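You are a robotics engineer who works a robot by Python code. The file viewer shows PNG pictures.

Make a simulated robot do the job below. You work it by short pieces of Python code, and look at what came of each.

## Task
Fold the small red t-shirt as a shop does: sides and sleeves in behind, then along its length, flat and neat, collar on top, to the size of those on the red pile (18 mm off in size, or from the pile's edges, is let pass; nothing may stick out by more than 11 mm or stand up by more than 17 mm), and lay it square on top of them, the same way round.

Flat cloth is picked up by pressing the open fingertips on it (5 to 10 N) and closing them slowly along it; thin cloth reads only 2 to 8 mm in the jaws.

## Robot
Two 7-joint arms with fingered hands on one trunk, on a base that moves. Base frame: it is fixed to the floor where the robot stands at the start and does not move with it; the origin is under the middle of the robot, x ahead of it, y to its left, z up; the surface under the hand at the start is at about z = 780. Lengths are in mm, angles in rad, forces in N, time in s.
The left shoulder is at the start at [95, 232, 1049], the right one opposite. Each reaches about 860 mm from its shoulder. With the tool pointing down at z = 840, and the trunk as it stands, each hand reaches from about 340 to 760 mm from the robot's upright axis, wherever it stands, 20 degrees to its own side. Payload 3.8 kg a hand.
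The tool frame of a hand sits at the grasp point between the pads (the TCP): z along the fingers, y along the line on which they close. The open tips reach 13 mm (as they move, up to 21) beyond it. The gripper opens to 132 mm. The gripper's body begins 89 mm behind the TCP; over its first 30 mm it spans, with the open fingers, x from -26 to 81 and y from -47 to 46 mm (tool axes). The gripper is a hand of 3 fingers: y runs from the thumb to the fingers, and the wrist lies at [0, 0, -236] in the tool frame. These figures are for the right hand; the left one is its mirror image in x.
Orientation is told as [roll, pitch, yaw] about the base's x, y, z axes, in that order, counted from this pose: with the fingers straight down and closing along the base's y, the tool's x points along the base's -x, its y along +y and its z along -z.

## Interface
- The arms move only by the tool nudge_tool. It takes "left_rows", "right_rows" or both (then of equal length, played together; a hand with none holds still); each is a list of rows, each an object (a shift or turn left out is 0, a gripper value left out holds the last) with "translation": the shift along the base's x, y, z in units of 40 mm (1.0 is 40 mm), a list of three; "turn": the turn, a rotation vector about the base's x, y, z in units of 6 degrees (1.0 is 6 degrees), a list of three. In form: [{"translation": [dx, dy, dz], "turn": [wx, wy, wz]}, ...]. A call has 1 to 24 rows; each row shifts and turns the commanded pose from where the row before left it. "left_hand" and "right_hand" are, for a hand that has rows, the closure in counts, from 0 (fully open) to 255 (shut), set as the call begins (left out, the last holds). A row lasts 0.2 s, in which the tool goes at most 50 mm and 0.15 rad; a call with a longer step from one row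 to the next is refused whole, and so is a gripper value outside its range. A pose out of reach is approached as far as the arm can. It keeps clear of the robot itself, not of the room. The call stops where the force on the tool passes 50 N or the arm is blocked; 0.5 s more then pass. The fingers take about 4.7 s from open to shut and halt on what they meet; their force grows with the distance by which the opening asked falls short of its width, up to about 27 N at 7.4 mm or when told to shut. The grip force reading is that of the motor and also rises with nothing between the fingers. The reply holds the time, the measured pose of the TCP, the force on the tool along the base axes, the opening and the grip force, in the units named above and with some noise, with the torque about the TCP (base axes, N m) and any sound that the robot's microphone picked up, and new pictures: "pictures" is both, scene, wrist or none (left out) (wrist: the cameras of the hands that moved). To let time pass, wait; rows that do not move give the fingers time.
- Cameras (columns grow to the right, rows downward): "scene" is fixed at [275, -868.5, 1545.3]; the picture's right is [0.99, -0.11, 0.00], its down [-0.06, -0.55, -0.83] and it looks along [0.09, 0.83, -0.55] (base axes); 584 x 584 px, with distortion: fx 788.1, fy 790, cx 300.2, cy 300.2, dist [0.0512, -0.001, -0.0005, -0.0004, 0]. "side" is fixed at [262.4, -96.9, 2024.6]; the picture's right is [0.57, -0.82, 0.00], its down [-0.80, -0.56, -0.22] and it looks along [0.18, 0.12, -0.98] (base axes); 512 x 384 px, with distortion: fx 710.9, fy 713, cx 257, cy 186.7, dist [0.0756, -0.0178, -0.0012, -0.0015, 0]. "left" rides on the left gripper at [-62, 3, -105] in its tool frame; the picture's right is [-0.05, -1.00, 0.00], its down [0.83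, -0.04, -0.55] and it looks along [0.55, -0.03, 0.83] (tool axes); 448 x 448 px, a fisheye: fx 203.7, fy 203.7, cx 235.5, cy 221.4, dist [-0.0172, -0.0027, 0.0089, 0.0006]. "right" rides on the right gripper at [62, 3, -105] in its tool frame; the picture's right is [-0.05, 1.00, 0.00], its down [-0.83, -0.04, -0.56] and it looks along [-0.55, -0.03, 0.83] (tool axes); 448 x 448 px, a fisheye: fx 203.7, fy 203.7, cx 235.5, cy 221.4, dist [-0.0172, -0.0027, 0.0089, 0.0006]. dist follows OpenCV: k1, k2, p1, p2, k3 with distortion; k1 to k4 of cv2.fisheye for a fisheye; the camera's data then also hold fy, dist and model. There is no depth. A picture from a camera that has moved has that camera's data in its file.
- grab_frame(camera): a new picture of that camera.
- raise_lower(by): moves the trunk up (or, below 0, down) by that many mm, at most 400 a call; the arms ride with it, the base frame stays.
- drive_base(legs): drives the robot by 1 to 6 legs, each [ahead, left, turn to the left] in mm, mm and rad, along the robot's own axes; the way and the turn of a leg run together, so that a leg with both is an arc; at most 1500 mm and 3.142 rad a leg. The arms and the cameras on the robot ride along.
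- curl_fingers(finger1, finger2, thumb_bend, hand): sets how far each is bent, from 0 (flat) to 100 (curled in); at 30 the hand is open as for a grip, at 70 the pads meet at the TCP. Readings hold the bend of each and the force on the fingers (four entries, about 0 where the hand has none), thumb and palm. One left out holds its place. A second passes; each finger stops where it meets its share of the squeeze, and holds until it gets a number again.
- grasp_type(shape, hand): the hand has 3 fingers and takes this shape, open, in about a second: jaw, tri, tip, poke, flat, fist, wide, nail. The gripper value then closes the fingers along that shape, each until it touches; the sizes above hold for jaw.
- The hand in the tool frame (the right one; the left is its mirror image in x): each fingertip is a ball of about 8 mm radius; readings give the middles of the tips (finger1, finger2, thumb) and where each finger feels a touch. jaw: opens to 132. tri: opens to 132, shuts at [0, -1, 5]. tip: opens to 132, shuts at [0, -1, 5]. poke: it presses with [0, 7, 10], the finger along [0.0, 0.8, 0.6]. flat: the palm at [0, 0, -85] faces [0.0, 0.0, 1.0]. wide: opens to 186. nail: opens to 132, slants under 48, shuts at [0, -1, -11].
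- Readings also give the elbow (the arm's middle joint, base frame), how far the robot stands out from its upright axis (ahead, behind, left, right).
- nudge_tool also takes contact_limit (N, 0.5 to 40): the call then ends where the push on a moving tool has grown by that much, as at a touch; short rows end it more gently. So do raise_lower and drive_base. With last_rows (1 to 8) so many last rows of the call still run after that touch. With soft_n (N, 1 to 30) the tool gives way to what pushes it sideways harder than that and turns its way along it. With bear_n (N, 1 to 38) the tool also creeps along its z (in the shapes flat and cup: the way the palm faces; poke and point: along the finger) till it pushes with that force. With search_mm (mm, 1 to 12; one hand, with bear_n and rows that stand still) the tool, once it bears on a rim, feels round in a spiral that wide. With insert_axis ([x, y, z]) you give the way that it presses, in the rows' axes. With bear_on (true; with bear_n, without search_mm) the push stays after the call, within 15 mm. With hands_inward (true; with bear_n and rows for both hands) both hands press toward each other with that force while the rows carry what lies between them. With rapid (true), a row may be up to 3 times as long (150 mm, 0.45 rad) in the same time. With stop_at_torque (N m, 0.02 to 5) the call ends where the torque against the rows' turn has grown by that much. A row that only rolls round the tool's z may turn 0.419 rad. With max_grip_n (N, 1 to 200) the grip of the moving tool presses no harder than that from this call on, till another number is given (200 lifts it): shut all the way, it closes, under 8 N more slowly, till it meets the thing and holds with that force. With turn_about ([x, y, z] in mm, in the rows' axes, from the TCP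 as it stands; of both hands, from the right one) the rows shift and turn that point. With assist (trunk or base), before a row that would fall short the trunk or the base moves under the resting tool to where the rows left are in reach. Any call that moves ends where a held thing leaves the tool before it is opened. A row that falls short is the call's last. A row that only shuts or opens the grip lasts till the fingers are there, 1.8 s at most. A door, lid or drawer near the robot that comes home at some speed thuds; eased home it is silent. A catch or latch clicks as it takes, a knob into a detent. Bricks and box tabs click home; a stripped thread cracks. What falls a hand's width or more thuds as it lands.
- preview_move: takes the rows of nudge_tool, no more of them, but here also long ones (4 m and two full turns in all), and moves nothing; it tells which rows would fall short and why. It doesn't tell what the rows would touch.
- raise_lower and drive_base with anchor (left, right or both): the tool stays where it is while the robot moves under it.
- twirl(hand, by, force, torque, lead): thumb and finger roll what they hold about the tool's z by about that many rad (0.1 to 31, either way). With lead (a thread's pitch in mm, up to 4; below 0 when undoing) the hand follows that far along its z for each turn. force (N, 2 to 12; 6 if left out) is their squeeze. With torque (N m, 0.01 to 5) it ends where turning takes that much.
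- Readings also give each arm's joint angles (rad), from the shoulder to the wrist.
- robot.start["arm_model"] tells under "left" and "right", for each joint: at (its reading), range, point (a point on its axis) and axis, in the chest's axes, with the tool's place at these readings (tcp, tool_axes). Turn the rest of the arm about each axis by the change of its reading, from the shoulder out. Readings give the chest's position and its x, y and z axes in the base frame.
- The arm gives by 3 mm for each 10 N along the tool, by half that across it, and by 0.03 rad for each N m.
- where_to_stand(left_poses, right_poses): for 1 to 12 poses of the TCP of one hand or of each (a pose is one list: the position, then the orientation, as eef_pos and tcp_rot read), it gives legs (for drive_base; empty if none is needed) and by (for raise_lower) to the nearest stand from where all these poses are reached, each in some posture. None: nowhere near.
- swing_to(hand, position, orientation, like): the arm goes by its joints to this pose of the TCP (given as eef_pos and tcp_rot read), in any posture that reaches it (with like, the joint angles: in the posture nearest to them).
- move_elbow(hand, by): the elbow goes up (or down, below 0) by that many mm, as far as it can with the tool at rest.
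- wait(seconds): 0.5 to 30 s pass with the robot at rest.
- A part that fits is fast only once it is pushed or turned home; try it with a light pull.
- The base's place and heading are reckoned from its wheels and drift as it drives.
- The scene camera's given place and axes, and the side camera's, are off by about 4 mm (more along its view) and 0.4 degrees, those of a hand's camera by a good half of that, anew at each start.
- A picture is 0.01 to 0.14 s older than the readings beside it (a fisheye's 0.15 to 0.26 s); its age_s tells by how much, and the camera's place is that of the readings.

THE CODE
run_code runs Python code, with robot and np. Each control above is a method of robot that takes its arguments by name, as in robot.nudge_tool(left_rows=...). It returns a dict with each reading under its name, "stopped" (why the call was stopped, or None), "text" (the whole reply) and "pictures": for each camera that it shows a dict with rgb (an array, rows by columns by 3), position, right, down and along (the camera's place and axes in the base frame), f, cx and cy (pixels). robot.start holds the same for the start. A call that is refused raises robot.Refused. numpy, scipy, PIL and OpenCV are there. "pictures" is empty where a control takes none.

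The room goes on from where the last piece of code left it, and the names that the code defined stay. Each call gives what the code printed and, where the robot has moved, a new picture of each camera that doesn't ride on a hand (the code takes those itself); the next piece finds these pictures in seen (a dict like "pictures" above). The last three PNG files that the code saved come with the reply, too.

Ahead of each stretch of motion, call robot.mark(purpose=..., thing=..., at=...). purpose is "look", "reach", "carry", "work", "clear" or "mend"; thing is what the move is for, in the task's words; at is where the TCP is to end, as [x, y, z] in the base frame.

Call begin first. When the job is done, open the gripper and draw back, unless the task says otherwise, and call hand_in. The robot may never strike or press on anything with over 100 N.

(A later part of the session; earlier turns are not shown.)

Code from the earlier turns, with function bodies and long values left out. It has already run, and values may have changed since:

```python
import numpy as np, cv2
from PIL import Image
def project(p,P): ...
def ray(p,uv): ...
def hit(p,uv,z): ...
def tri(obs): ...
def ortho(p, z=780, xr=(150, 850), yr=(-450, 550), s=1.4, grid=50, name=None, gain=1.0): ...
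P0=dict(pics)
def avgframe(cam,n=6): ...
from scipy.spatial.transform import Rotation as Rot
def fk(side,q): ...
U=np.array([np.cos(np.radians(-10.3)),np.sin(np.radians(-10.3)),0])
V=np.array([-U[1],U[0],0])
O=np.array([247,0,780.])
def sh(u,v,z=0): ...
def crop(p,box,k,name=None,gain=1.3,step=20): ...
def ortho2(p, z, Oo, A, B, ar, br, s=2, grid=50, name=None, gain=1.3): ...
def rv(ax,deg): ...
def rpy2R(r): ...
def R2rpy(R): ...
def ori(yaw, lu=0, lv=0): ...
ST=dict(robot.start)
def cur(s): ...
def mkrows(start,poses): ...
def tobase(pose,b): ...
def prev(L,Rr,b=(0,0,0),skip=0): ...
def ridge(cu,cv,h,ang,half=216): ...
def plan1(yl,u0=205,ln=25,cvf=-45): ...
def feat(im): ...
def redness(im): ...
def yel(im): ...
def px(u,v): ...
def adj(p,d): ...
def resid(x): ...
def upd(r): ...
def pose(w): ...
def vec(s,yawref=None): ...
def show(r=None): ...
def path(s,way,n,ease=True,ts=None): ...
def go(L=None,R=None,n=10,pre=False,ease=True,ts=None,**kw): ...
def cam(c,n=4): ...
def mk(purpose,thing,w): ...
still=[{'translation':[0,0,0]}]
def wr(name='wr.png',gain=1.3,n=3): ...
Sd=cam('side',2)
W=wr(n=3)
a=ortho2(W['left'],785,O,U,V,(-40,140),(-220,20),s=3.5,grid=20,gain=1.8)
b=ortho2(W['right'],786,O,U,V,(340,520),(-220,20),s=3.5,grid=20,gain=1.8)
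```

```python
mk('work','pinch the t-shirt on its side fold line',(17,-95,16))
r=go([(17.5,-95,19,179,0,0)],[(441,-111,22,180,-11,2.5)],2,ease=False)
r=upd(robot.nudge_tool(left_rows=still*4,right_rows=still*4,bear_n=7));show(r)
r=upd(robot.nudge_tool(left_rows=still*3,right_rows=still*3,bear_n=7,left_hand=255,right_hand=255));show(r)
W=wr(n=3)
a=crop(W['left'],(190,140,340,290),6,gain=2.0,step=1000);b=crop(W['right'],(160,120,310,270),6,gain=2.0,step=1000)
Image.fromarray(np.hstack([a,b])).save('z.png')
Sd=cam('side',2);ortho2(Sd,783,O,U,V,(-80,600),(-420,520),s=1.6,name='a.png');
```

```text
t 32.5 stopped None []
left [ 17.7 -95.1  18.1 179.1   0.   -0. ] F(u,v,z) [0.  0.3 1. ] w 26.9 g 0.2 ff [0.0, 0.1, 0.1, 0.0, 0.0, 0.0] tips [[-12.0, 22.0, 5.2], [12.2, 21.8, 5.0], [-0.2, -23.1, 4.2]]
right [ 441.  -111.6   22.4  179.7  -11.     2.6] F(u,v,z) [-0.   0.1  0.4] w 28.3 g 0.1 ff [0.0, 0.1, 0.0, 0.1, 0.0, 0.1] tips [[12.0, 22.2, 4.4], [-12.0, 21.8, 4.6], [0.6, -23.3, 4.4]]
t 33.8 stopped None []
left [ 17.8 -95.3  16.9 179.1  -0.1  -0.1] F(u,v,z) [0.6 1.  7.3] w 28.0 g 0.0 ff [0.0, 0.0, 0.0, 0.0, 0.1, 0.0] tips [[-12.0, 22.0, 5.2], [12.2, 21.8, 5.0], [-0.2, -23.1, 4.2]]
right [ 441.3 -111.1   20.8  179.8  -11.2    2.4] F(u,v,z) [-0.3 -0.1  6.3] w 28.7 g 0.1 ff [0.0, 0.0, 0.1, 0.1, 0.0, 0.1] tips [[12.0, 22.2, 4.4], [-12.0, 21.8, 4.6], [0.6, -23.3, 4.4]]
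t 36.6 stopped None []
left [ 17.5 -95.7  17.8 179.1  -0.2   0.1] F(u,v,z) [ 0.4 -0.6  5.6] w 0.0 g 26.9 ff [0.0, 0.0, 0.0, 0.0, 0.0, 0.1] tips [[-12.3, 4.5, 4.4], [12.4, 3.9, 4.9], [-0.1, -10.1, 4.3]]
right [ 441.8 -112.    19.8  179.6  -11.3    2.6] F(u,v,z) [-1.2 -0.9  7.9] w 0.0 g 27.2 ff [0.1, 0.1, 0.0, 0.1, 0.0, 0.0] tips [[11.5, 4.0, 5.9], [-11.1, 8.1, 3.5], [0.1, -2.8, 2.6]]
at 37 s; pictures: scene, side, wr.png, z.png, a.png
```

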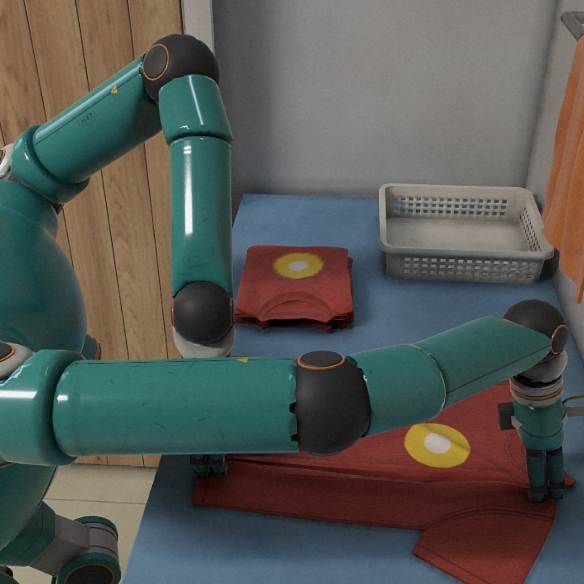

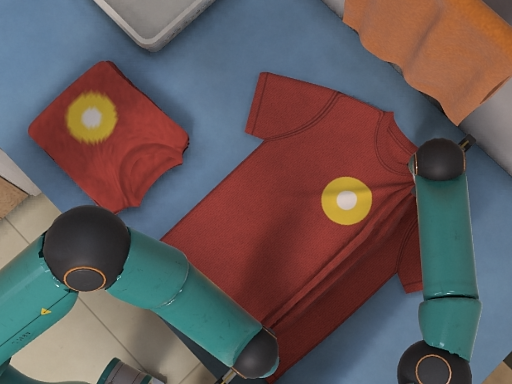

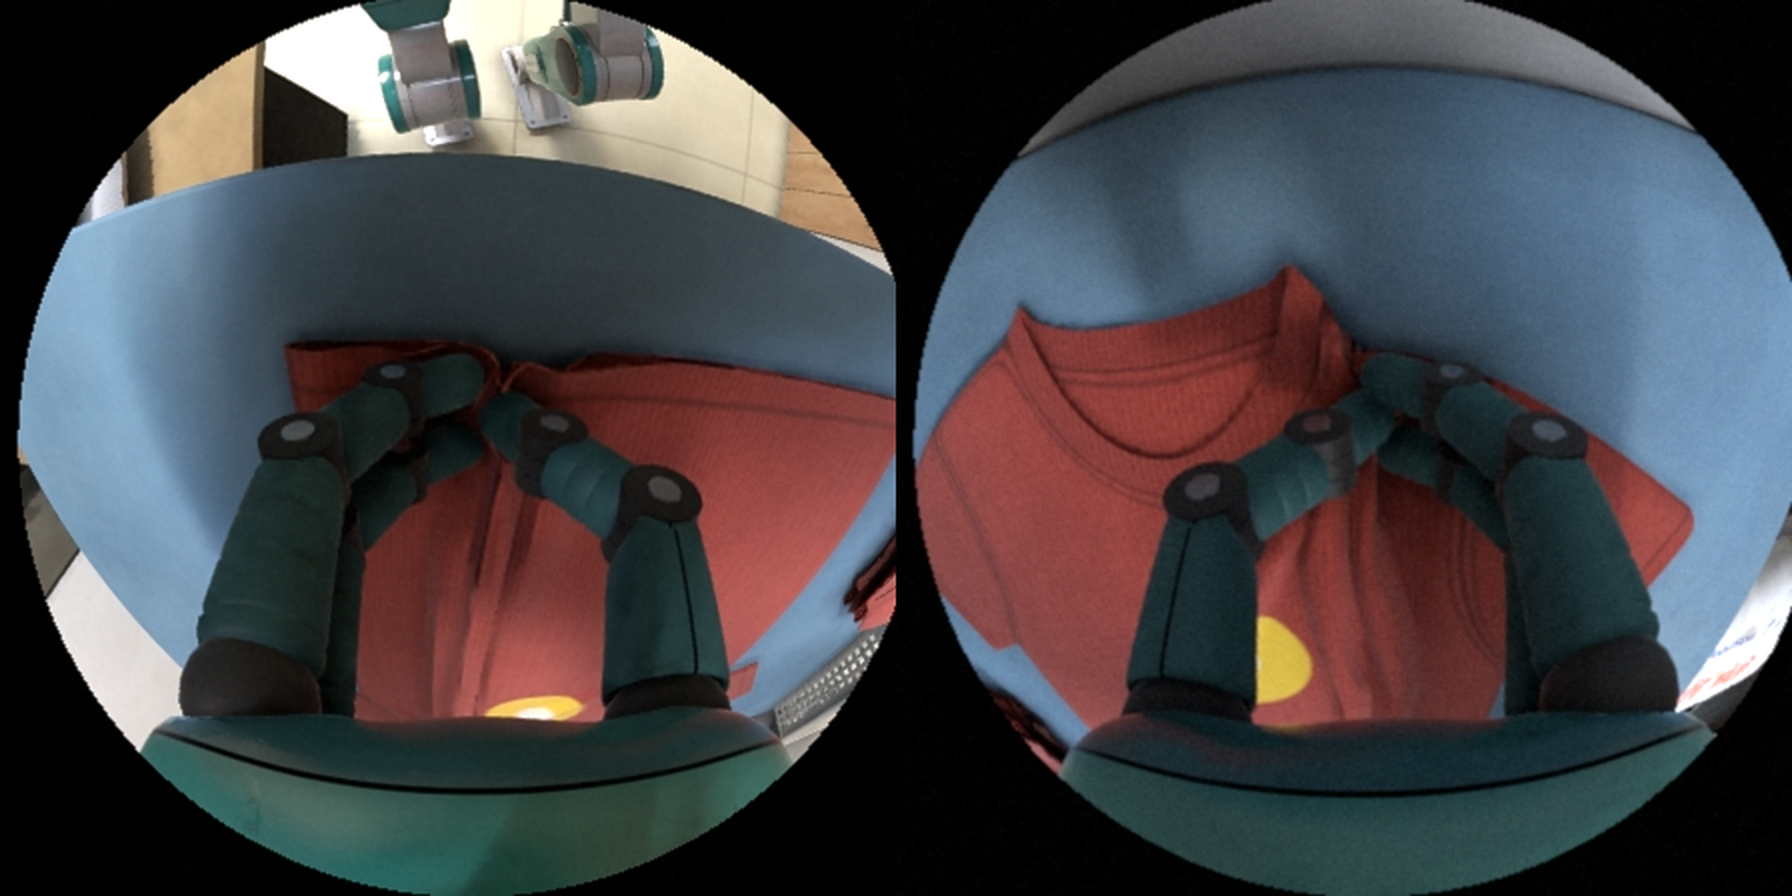

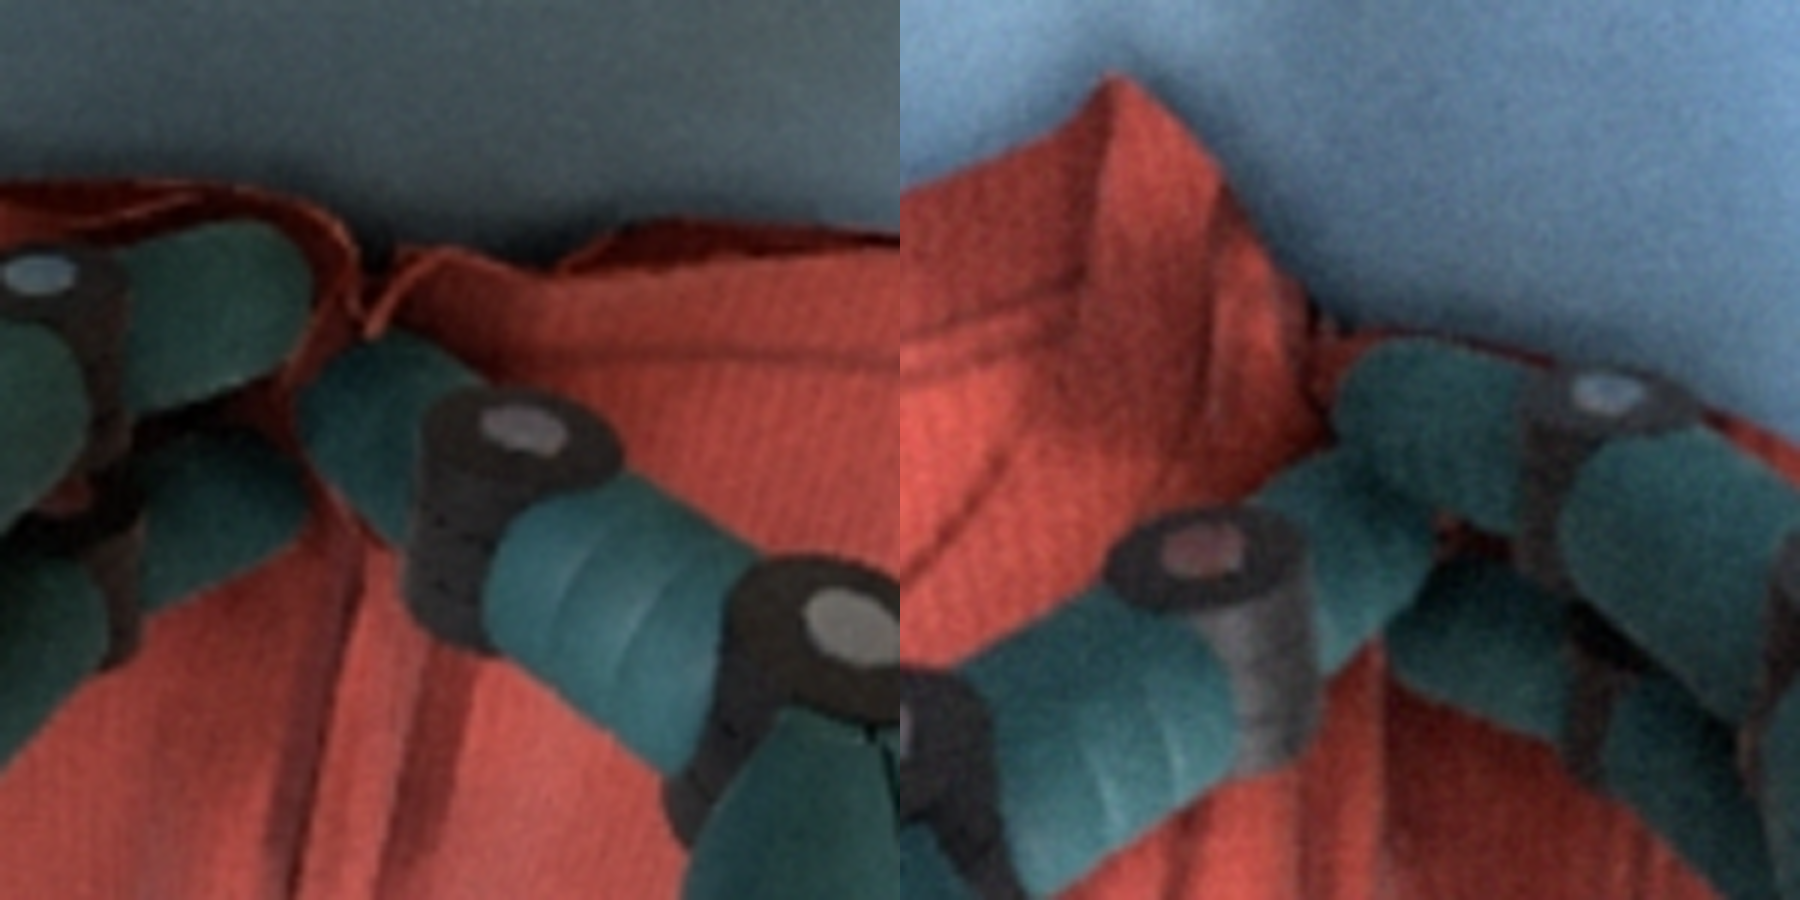

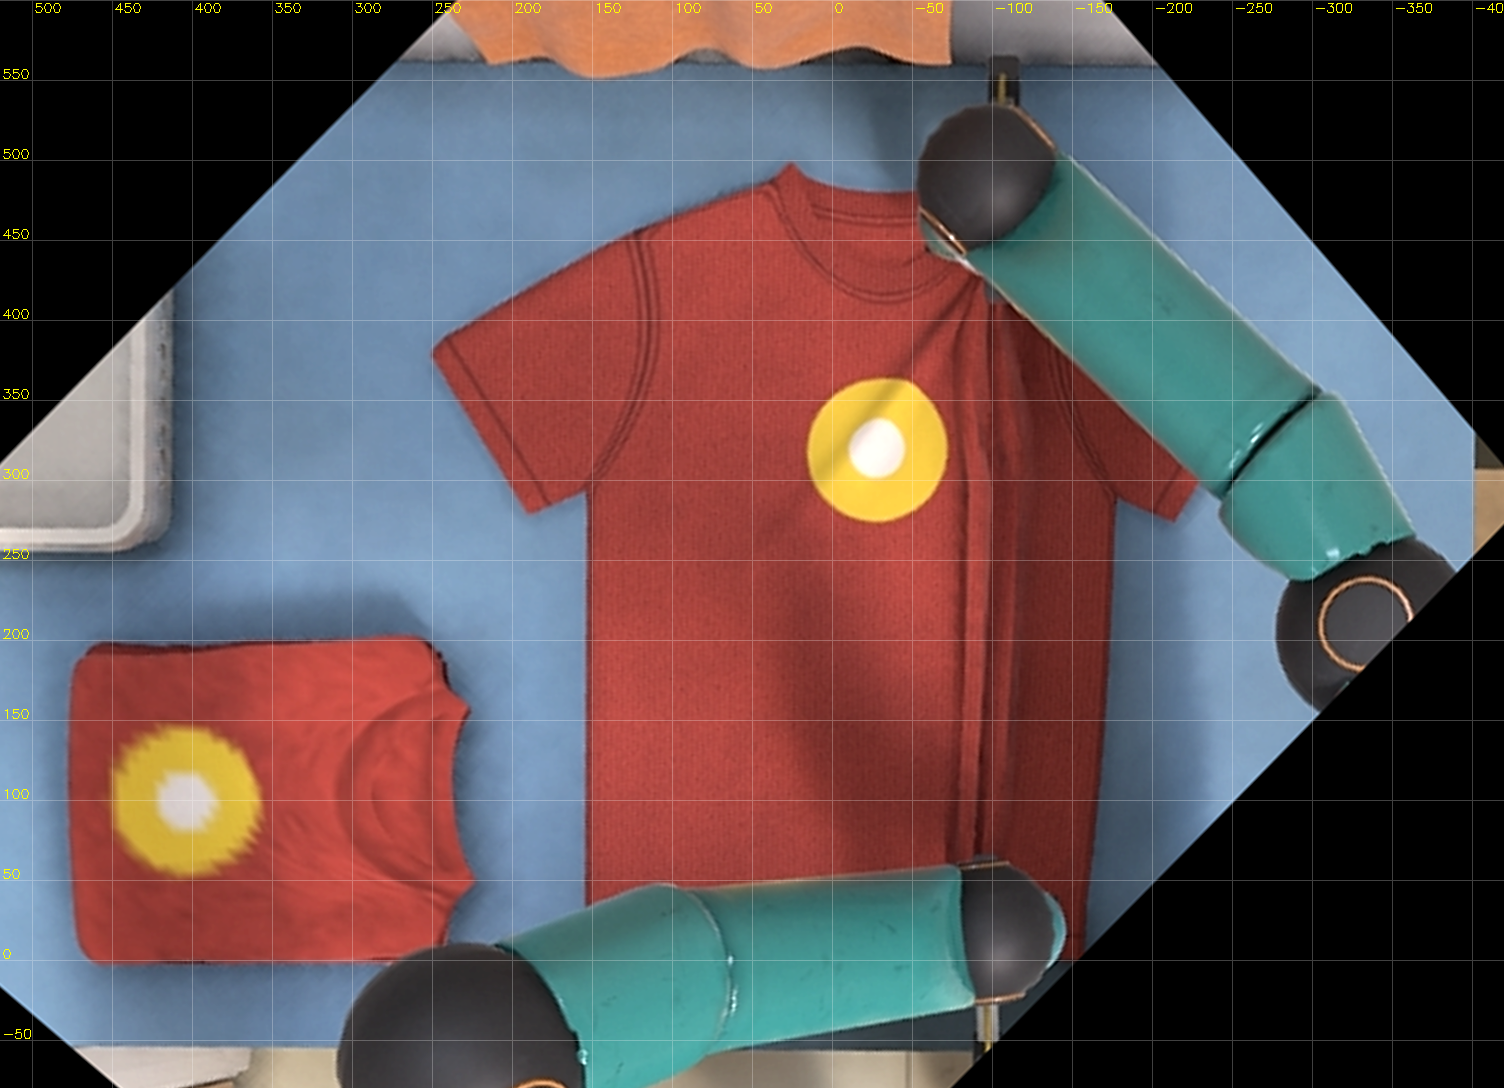

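```python
mk('work','lift the t-shirt by its side fold line',(17,-92,48))
r=go([(17,-92,48,179,0,0)],[(442,-109,50,180,-11,2.5)],4)
W=wr(n=3)
a=crop(W['left'],(160,120,340,300),5,gain=2.0,step=1000);b=crop(W['right'],(150,110,330,290),5,gain=2.0,step=1000)
Image.fromarray(np.hstack([a,b])).save('z.png')
```

```text
t 37.7 stopped None []
left [ 16.8 -91.2  45.  178.6   0.   -0. ] F(u,v,z) [ 0.4 -0.  -0.2] w 0.0 g 27.1 ff [0.1, 0.0, 0.0, 0.1, 0.1, 0.0] tips [[-12.3, 4.5, 4.4], [12.4, 3.9, 4.9], [-0.1, -10.1, 4.3]]
right [ 442.7 -109.1   45.8  180.3  -11.     2.4] F(u,v,z) [-0.6  0.3 -0.1] w 0.0 g 26.9 ff [0.0, 0.0, 0.0, 0.1, 0.1, 0.0] tips [[11.5, 4.0, 5.9], [-11.7, 7.5, 2.7], [0.1, -2.8, 2.6]]
at 38 s; pictures: scene, side, wr.png, z.png
```

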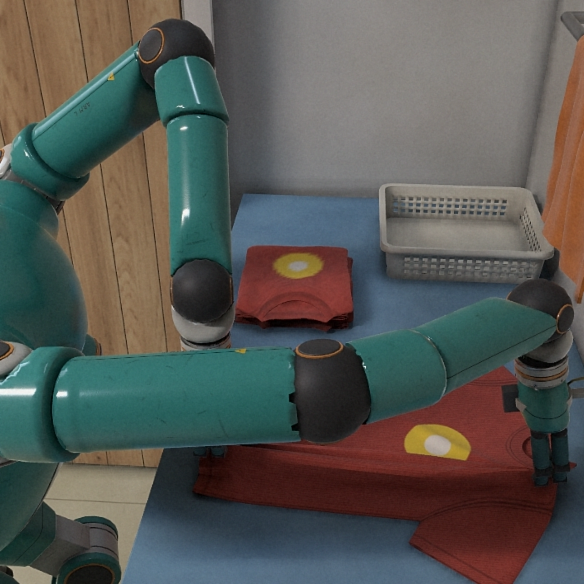

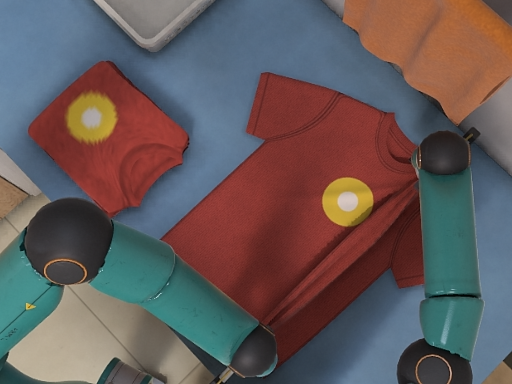

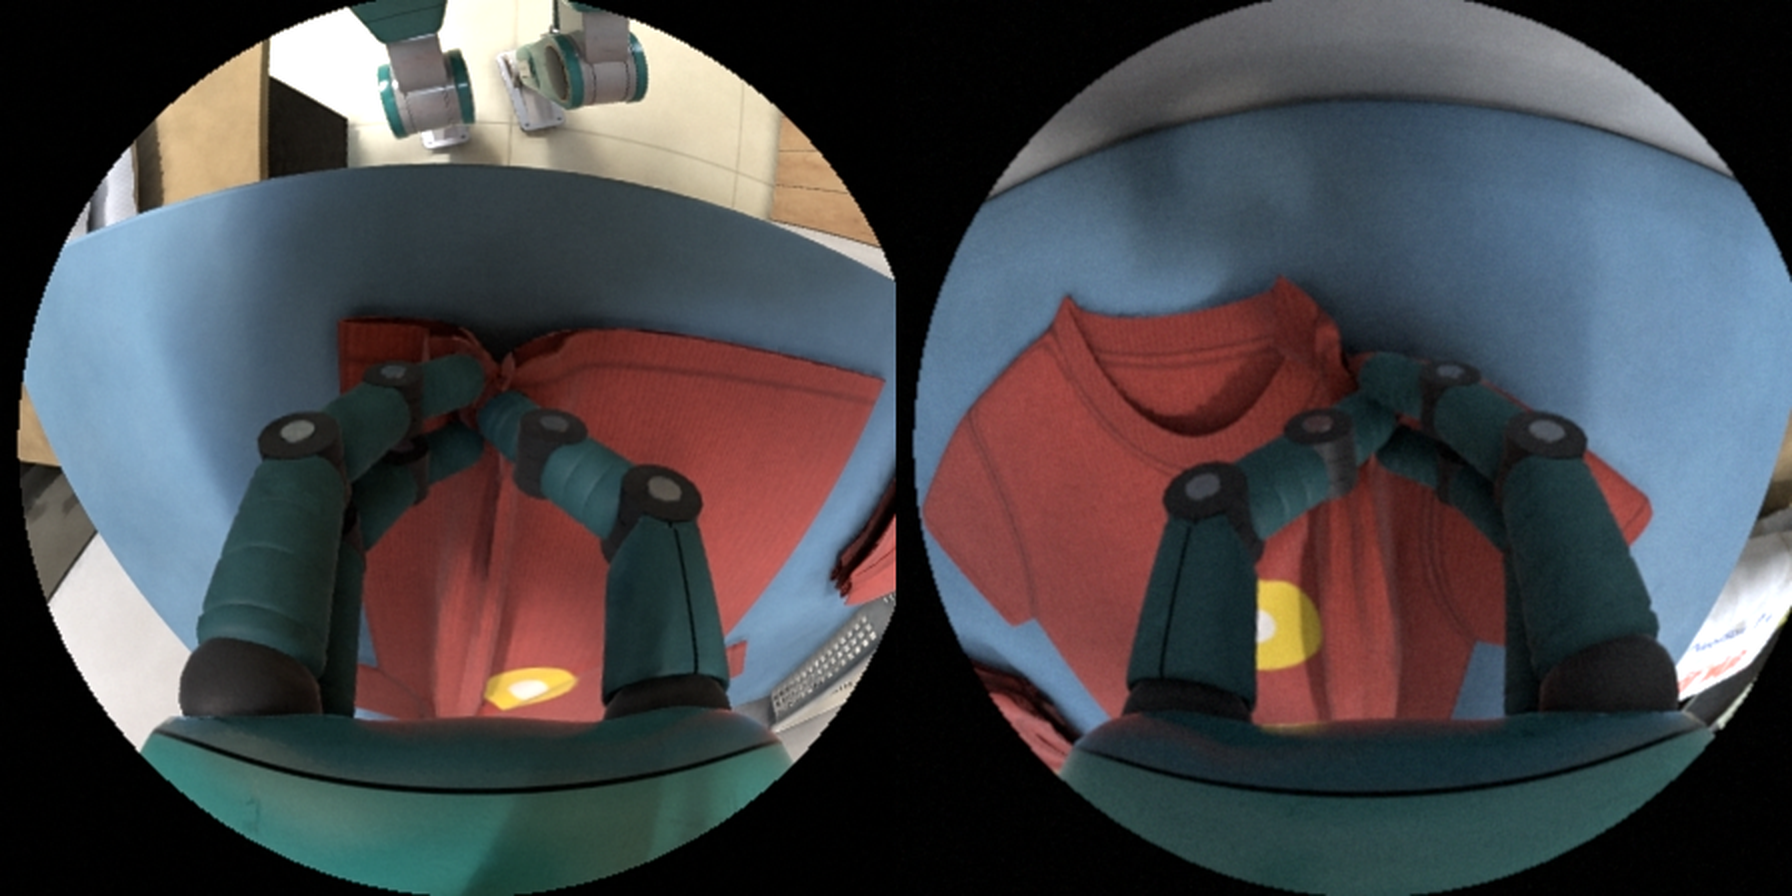

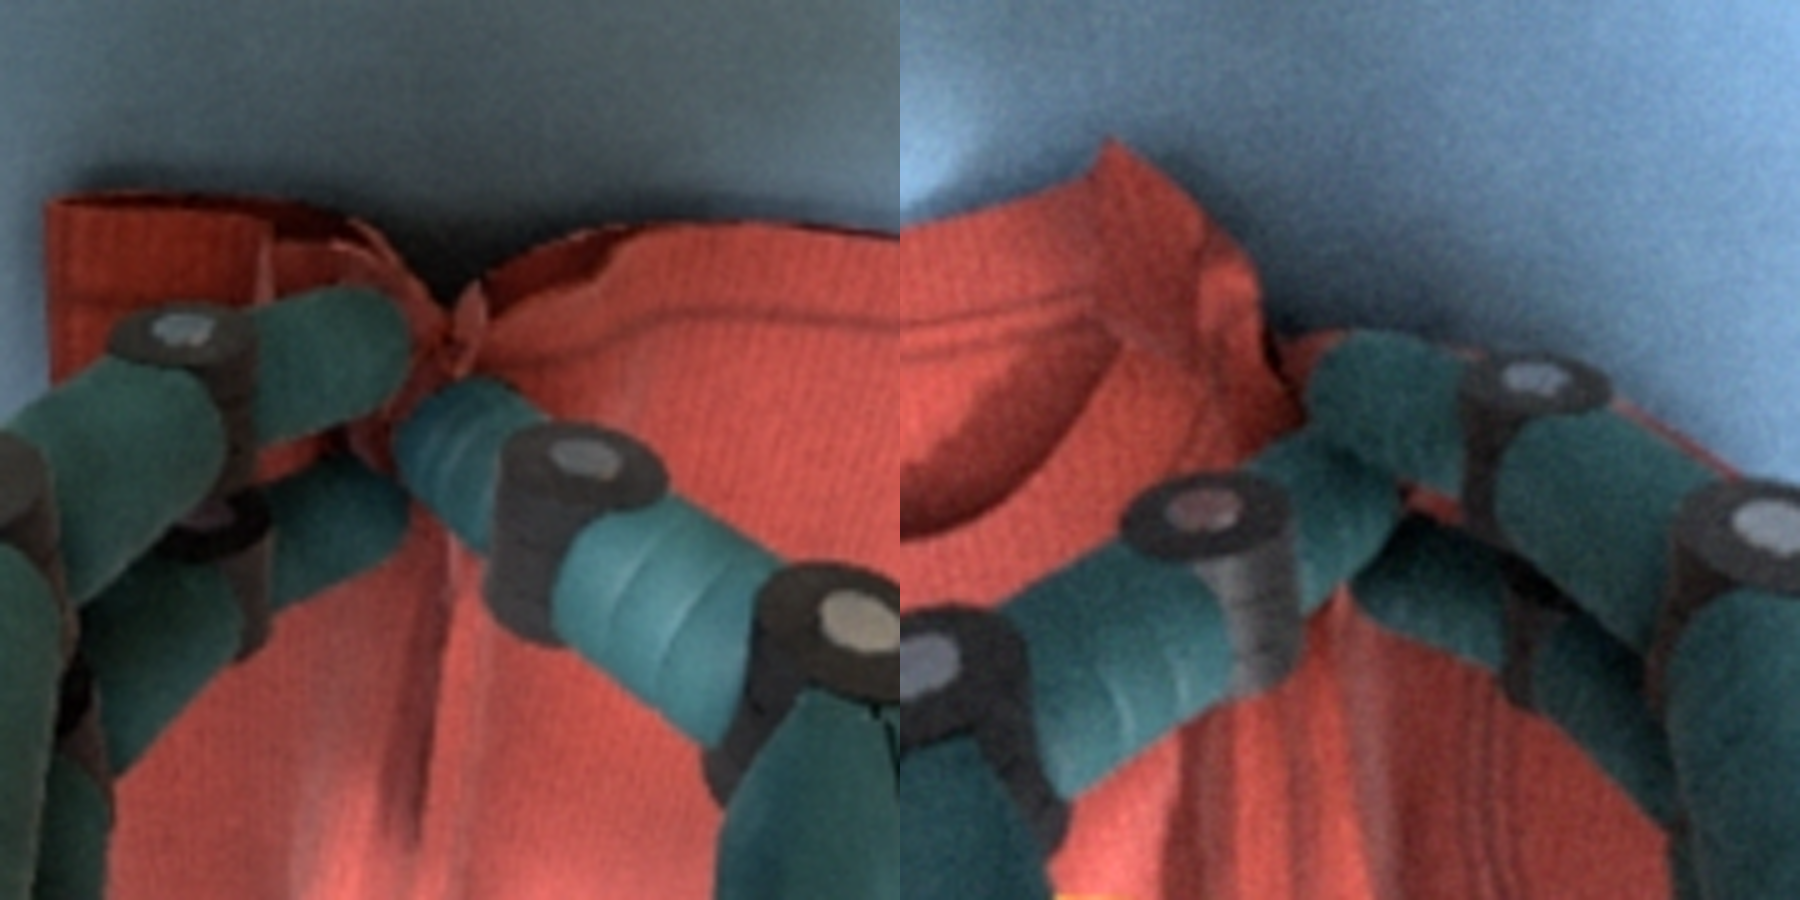

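```python
TC={}
for s in('left','right'):
    p=P0[s];Rt=rpy2R(robot.start[s+'_tcp_rot']);Rcm=np.stack([p['right'],p['down'],p['along']],1)
    TC[s]=(Rt.T@(p['position']-np.array(robot.start[s+'_eef_pos'])),Rt.T@Rcm)
def refresh():
    for s in('left','right'):
        p=robot.grab_frame(camera=s)['pictures'][s];Rcm=np.stack([p['right'],p['down'],p['along']],1)
        Rt=Rot.from_matrix(Rcm@TC[s][1].T).as_matrix();ST[s+'_eef_pos']=list(p['position']-Rt@TC[s][0]);ST[s+'_tcp_rot']=list(R2rpy(Rt))
refresh();show()
HALF=213
def rg(cu,cv,h,ang,rho,half=None,pitch=-11,dh=3):
    half=half or HALF;c,s=np.cos(np.radians(ang)),np.sin(np.radians(ang))
    return ((cu-half*c,cv-half*s,h,179+ang,-rho*s,rho*c),(cu+half*c,cv+half*s,h+dh,180+ang,pitch*c-rho*s,pitch*s+rho*c))
def gor(ways,n,**kw):
    refresh();return go([w[0] for w in ways],[w[1] for w in ways],n,**kw)
ways=[rg(224,-90,120,-8,0),rg(225,-78,200,-25,-3)]
gor(ways+[rg(222,-55,330,-60,-12),rg(210,-48,385,-90,-20),rg(400,-48,200,-90,-28),rg(220,-48,20,-90,-22)],24,pre=True)
r=gor(ways,12)
W=wr(n=3)
Sc=cam('scene',3);crop(Sc,(150,200,584,584),3,'s.png',gain=1.6,step=1000);
```

```text
left [ 18.1 -92.3  44.9 178.7  -0.   -0.1] F(u,v,z) [ 0.4 -0.  -0.2] w 0.0 g 27.1 ff [0.1, 0.0, 0.0, 0.1, 0.1, 0.0] tips [[-12.3, 4.5, 4.4], [12.4, 3.9, 4.9], [-0.1, -10.1, 4.3]]
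right [ 443.5 -108.4   45.5  180.2  -11.     2.4] F(u,v,z) [-0.6  0.3 -0.1] w 0.0 g 26.9 ff [0.0, 0.0, 0.0, 0.1, 0.1, 0.0] tips [[11.5, 4.0, 5.9], [-11.7, 7.5, 2.7], [0.1, -2.8, 2.6]]
left_rows max step 90.12017153841401 10.817344383119181
right_rows max step 95.36728887605092 10.537965857789287
right hand would fall short: row 15, 16 (row 15: joint 1, 6 at its end (1 is at the shoulder); short by 5.0 mm and 0.017 rad; another posture of the arm reaches the last pose; with assist the robot looks for a place from which the rows are in reach)
left fingertips at the last pose, as now bent (base frame): [[492.0, 136.0, 794.0], [488.0, 113.0, 794.0], [503.0, 122.0, 800.0]]
right fingertips at the last pose, as now bent (base frame): [[411.0, -309.0, 798.0], [412.0, -285.0, 795.0], [419.0, -298.0, 801.0]]
t 40.9 stopped None []
left [ 30.6  12.9 200.4 154.4  -0.9  -2.9] F(u,v,z) [ 0.4 -0.1 -0.4] w 0.0 g 27.1 ff [0.0, 0.1, 0.0, 0.0, 0.0, 0.0] tips [[-12.3, 4.5, 4.4], [12.4, 3.9, 4.9], [-0.1, -10.1, 4.3]]
right [ 416.2 -168.4  202.2  155.1  -11.1    1.9] F(u,v,z) [-0.5  0.5 -0.3] w 0.0 g 27.2 ff [0.0, 0.1, 0.0, 0.1, 0.0, 0.0] tips [[12.8, 3.6, 5.2], [-11.7, 7.5, 2.7], [-0.2, -1.8, 2.2]]
at 42 s; pictures: scene, side, wr.png, s.png
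```

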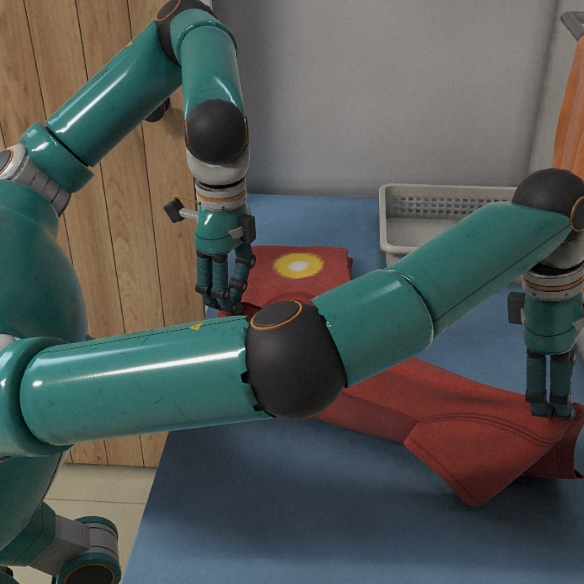

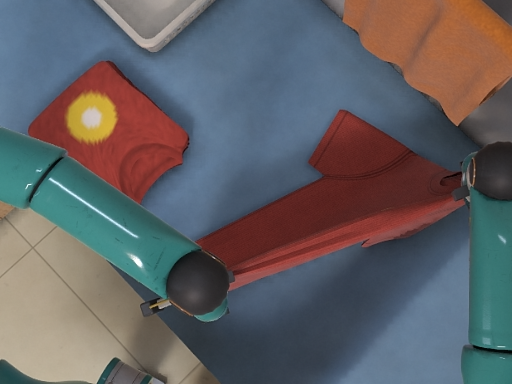

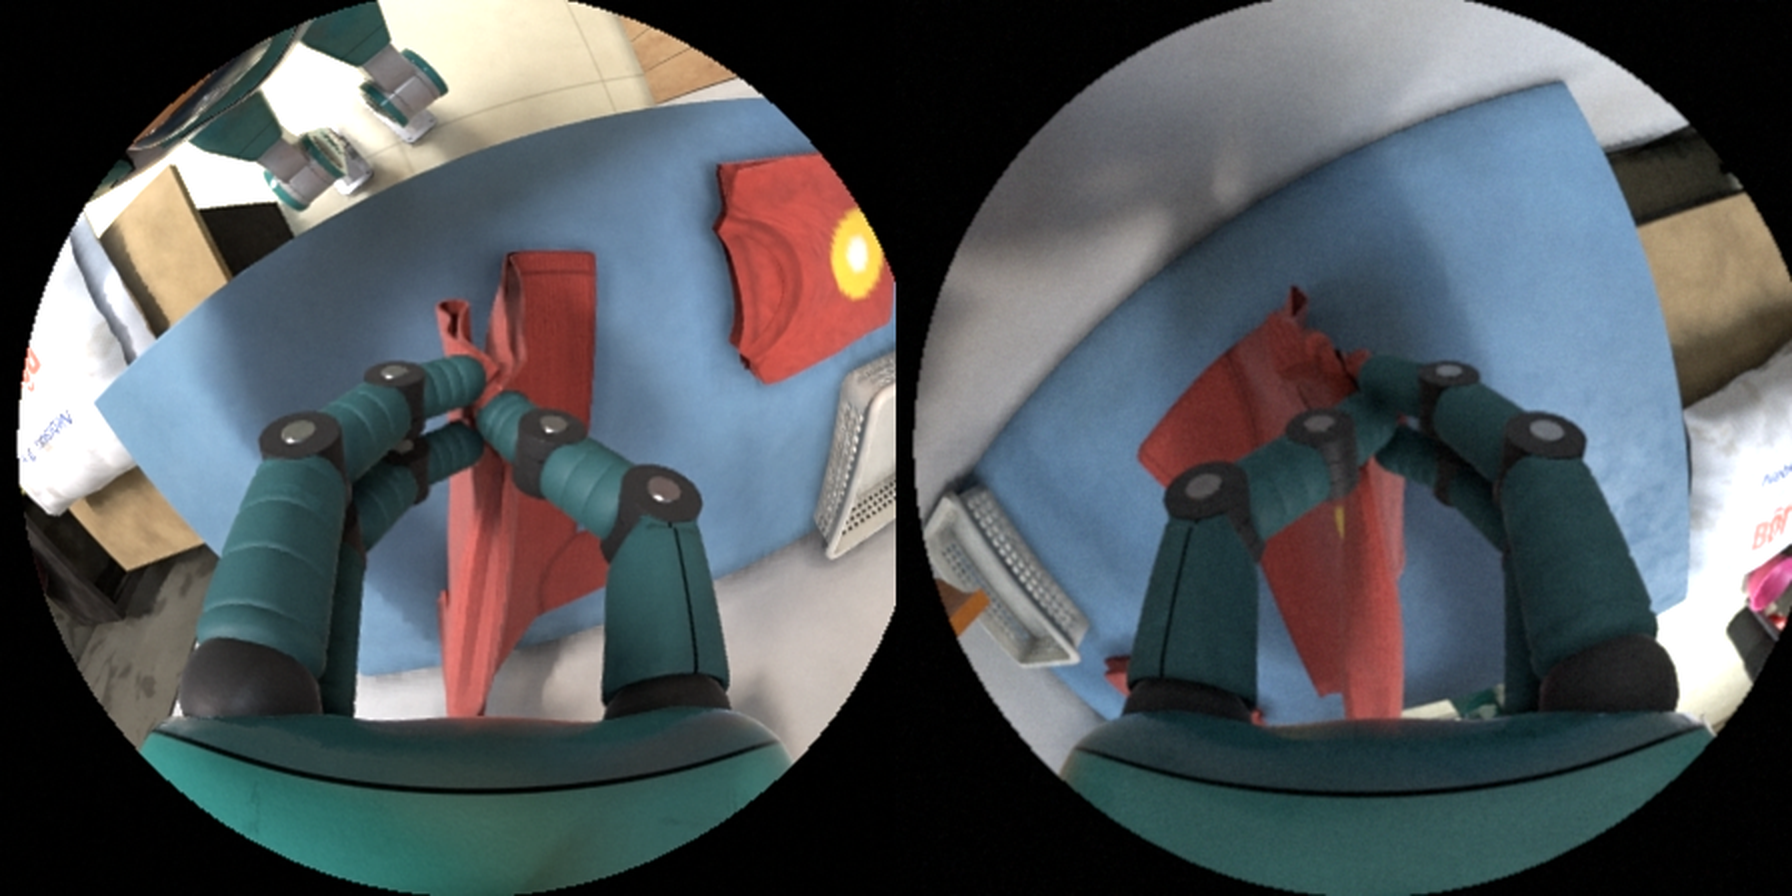

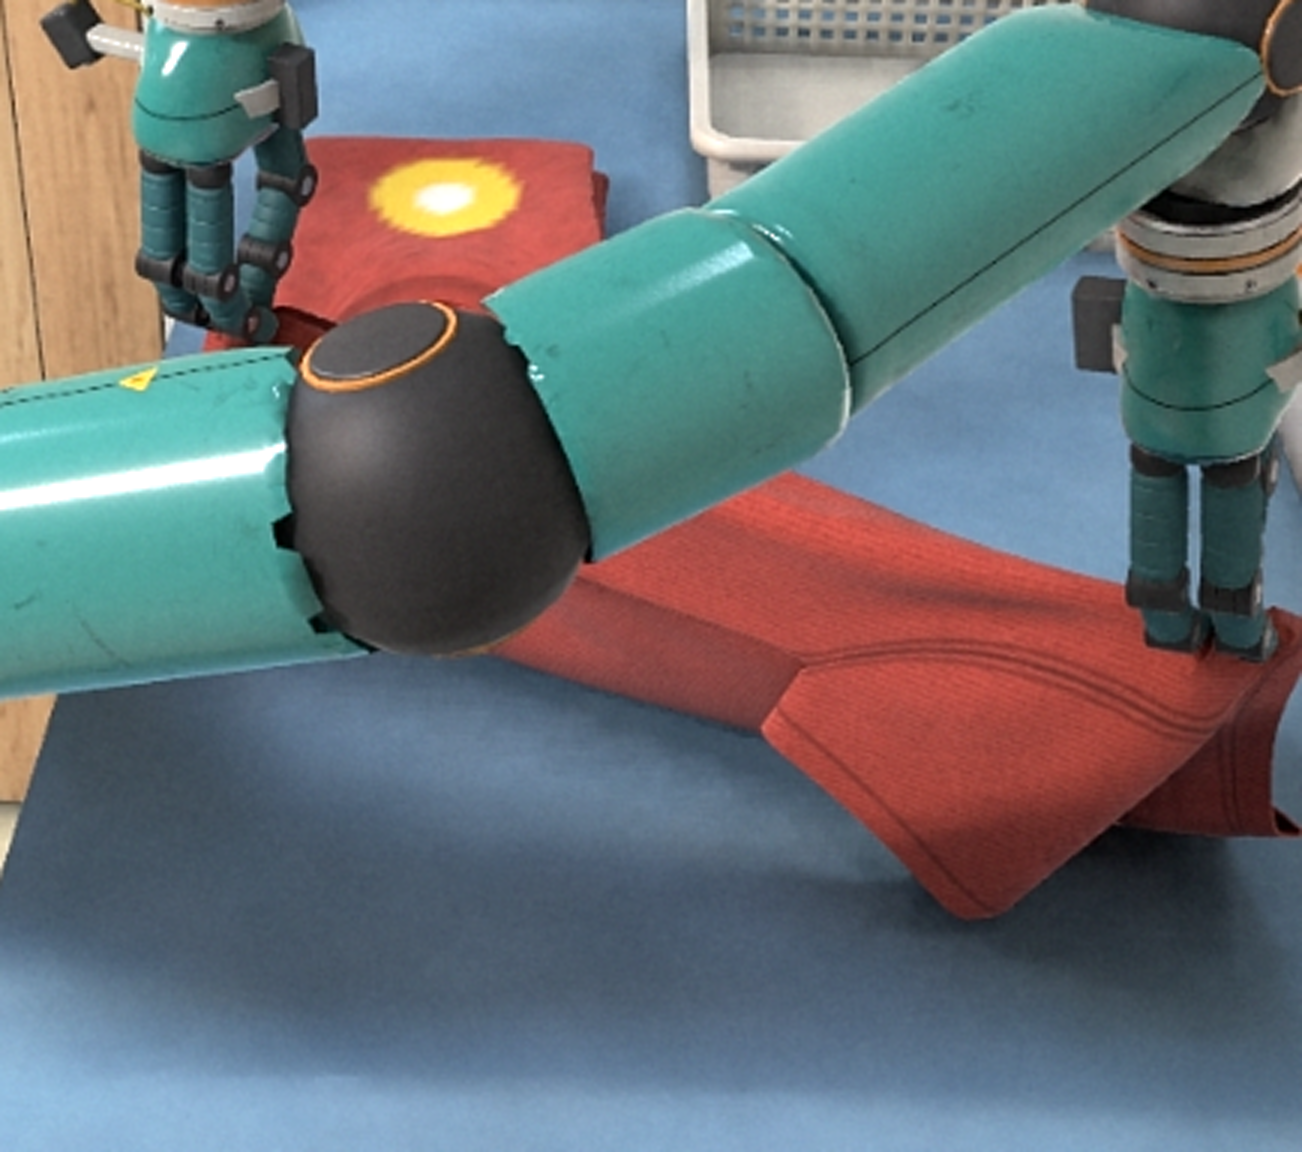

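```python
a=crop(W['left'],(200,110,320,230),8,gain=1.5,step=1000);Image.fromarray(a).save('z.png')
ways=[rg(215,-60,310,-55,-14),rg(185,-46,392,-90,-30)]
gor(ways,20,pre=True)
gor(ways+[rg(250,-46,365,-90,-30),rg(410,-46,190,-90,-30),rg(300,-46,90,-90,-26),rg(215,-46,20,-90,-22)],24,pre=True)
```

```text
left_rows max step 19.284262520593842 4.48543448557396
right_rows max step 20.975778017988148 4.316451736390375
right hand would fall short: row 19, 20 (row 19: joint 1, 6 at its end (1 is at the shoulder); short by 7.0 mm and 0.017 rad; another posture of the arm reaches the last pose; with assist the robot looks for a place from which the rows are in reach)
left fingertips at the last pose, as now bent (base frame): [[459.0, 145.0, 1166.0], [455.0, 121.0, 1166.0], [469.0, 130.0, 1174.0]]
right fingertips at the last pose, as now bent (base frame): [[380.0, -301.0, 1171.0], [380.0, -277.0, 1167.0], [385.0, -289.0, 1175.0]]
left_rows max step 79.23149656429723 13.132281510295634
right_rows max step 79.23149656429727 12.640817403440728
right hand would fall short: row 8, 9 (row 8: joint 1, 6 at its end (1 is at the shoulder); short by 13.0 mm and 0.035 rad; another posture of the arm reaches the last pose; with assist the robot looks for a place from which the rows are in reach)
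left fingertips at the last pose, as now bent (base frame): [[488.0, 139.0, 794.0], [484.0, 115.0, 794.0], [499.0, 124.0, 800.0]]
right fingertips at the last pose, as now bent (base frame): [[408.0, -306.0, 799.0], [409.0, -282.0, 796.0], [414.0, -295.0, 802.0]]
at 42 s; pictures: scene, side, z.png
```

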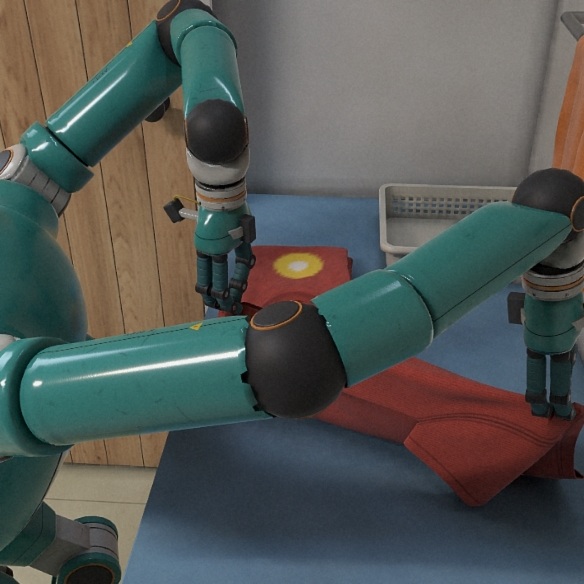

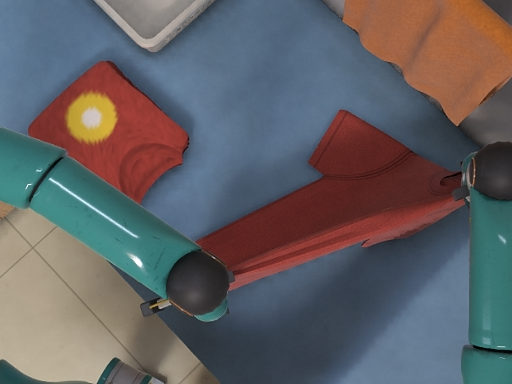

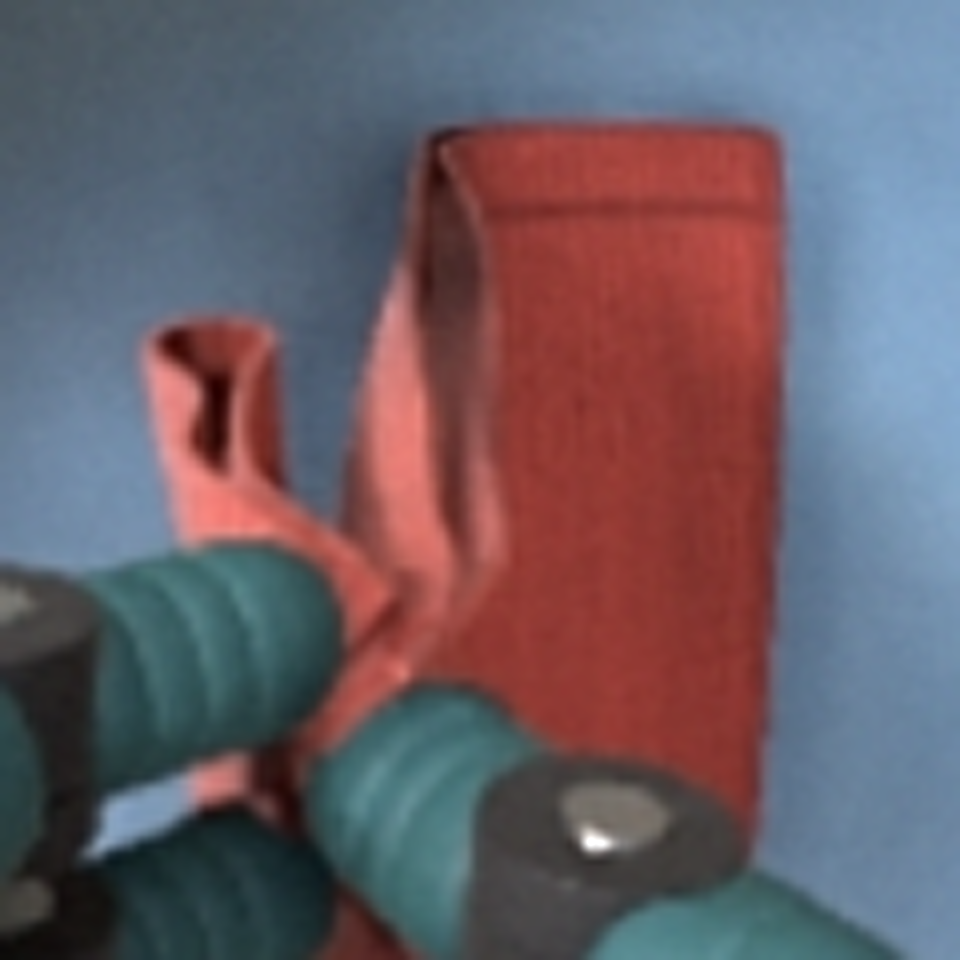

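```python
for cu,rho,pt in [(200,-38,-6),(215,-30,-4),(215,-40,-8),(190,-45,-4),(200,-30,0)]:
    print(cu,rho,pt)
    ways=[rg(220,-60,310,-55,rho/2,pitch=(pt-11)/2),rg(cu,-46,392,-90,rho,pitch=pt)]
    gor(ways,20,pre=True)
```

```text
200 -38 -6
left_rows max step 19.40395829732892 4.661243441804265
right_rows max step 19.800176919689974 4.4866290187228985
every row is in reach
left fingertips at the last pose, as now bent (base frame): [[475.0, 141.0, 1165.0], [471.0, 118.0, 1166.0], [483.0, 127.0, 1175.0]]
right fingertips at the last pose, as now bent (base frame): [[396.0, -304.0, 1170.0], [396.0, -279.0, 1168.0], [400.0, -292.0, 1175.0]]
215 -30 -4
left_rows max step 19.275844687817155 4.414604851104167
right_rows max step 17.773222773922942 4.290938606400017
every row is in reach
left fingertips at the last pose, as now bent (base frame): [[489.0, 139.0, 1166.0], [485.0, 115.0, 1166.0], [499.0, 125.0, 1174.0]]
right fingertips at the last pose, as now bent (base frame): [[410.0, -306.0, 1169.0], [410.0, -281.0, 1169.0], [414.0, -294.0, 1175.0]]
215 -40 -8
left_rows max step 19.275844687817155 4.7295210824464595
right_rows max step 17.773222773922942 4.538516107091662
every row is in reach
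left fingertips at the last pose, as now bent (base frame): [[490.0, 139.0, 1165.0], [486.0, 115.0, 1166.0], [498.0, 125.0, 1176.0]]
right fingertips at the last pose, as now bent (base frame): [[410.0, -306.0, 1170.0], [411.0, -282.0, 1167.0], [414.0, -294.0, 1175.0]]
190 -45 -4
left_rows max step 19.49817483003637 4.910634496754305
right_rows max step 21.18392486363372 4.725347279278834
every row is in reach
left fingertips at the last pose, as now bent (base frame): [[465.0, 143.0, 1165.0], [461.0, 119.0, 1166.0], [473.0, 129.0, 1177.0]]
right fingertips at the last pose, as now bent (base frame): [[387.0, -302.0, 1170.0], [387.0, -277.0, 1168.0], [390.0, -290.0, 1175.0]]
200 -30 0
left_rows max step 19.40395829732892 4.414604851104167
right_rows max step 19.800176919689974 4.34442672635084
every row is in reach
left fingertips at the last pose, as now bent (base frame): [[474.0, 142.0, 1166.0], [470.0, 118.0, 1166.0], [484.0, 127.0, 1174.0]]
right fingertips at the last pose, as now bent (base frame): [[395.0, -303.0, 1169.0], [395.0, -278.0, 1169.0], [400.0, -292.0, 1175.0]]
at 42 s; pictures: scene, side
```

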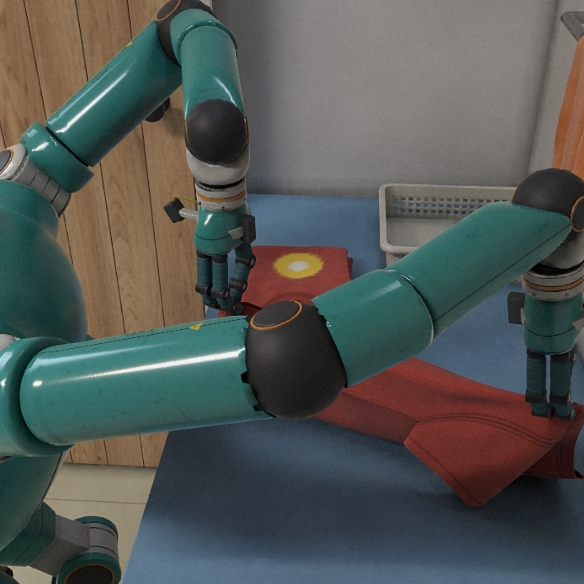

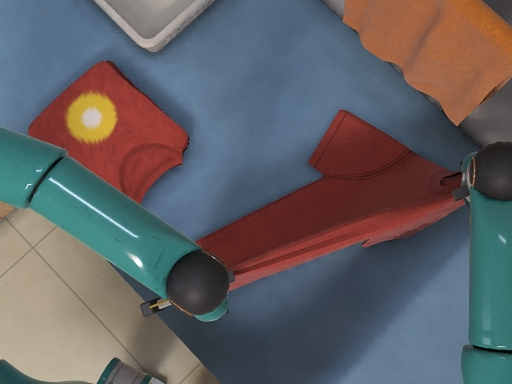

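```python
PT=-2
ways=[rg(218,-60,310,-55,-15,pitch=-7),rg(198,-46,392,-90,-30,pitch=PT)]
mk('work','lift and turn the t-shirt to fold its other side under',ways[-1][1])
r=gor(ways,20)
W=wr(n=3)
Sc=cam('scene',3);crop(Sc,(150,100,584,584),2.5,'s.png',gain=1.6,step=1000);
```

```text
t 46.4 stopped None []
left [197.9 167.8 392.1  88.5 -29.9   0.2] F(u,v,z) [ 0.  -0.8 -0.3] w 0.0 g 26.8 ff [0.0, 0.1, 0.1, 0.0, 0.1, 0.0] tips [[-12.1, 4.7, 4.9], [12.4, 3.9, 4.9], [0.3, -9.7, 4.9]]
right [ 197.3 -259.3  395.4   90.2  -29.6    1.7] F(u,v,z) [ 0.3  1.5 -0.3] w 0.0 g 27.3 ff [0.0, 0.1, 0.1, 0.0, 0.0, 0.1] tips [[12.4, 0.8, 4.9], [-12.0, 6.3, 3.5], [-0.7, -1.7, 1.6]]
at 51 s; pictures: scene, side, wr.png, s.png
```

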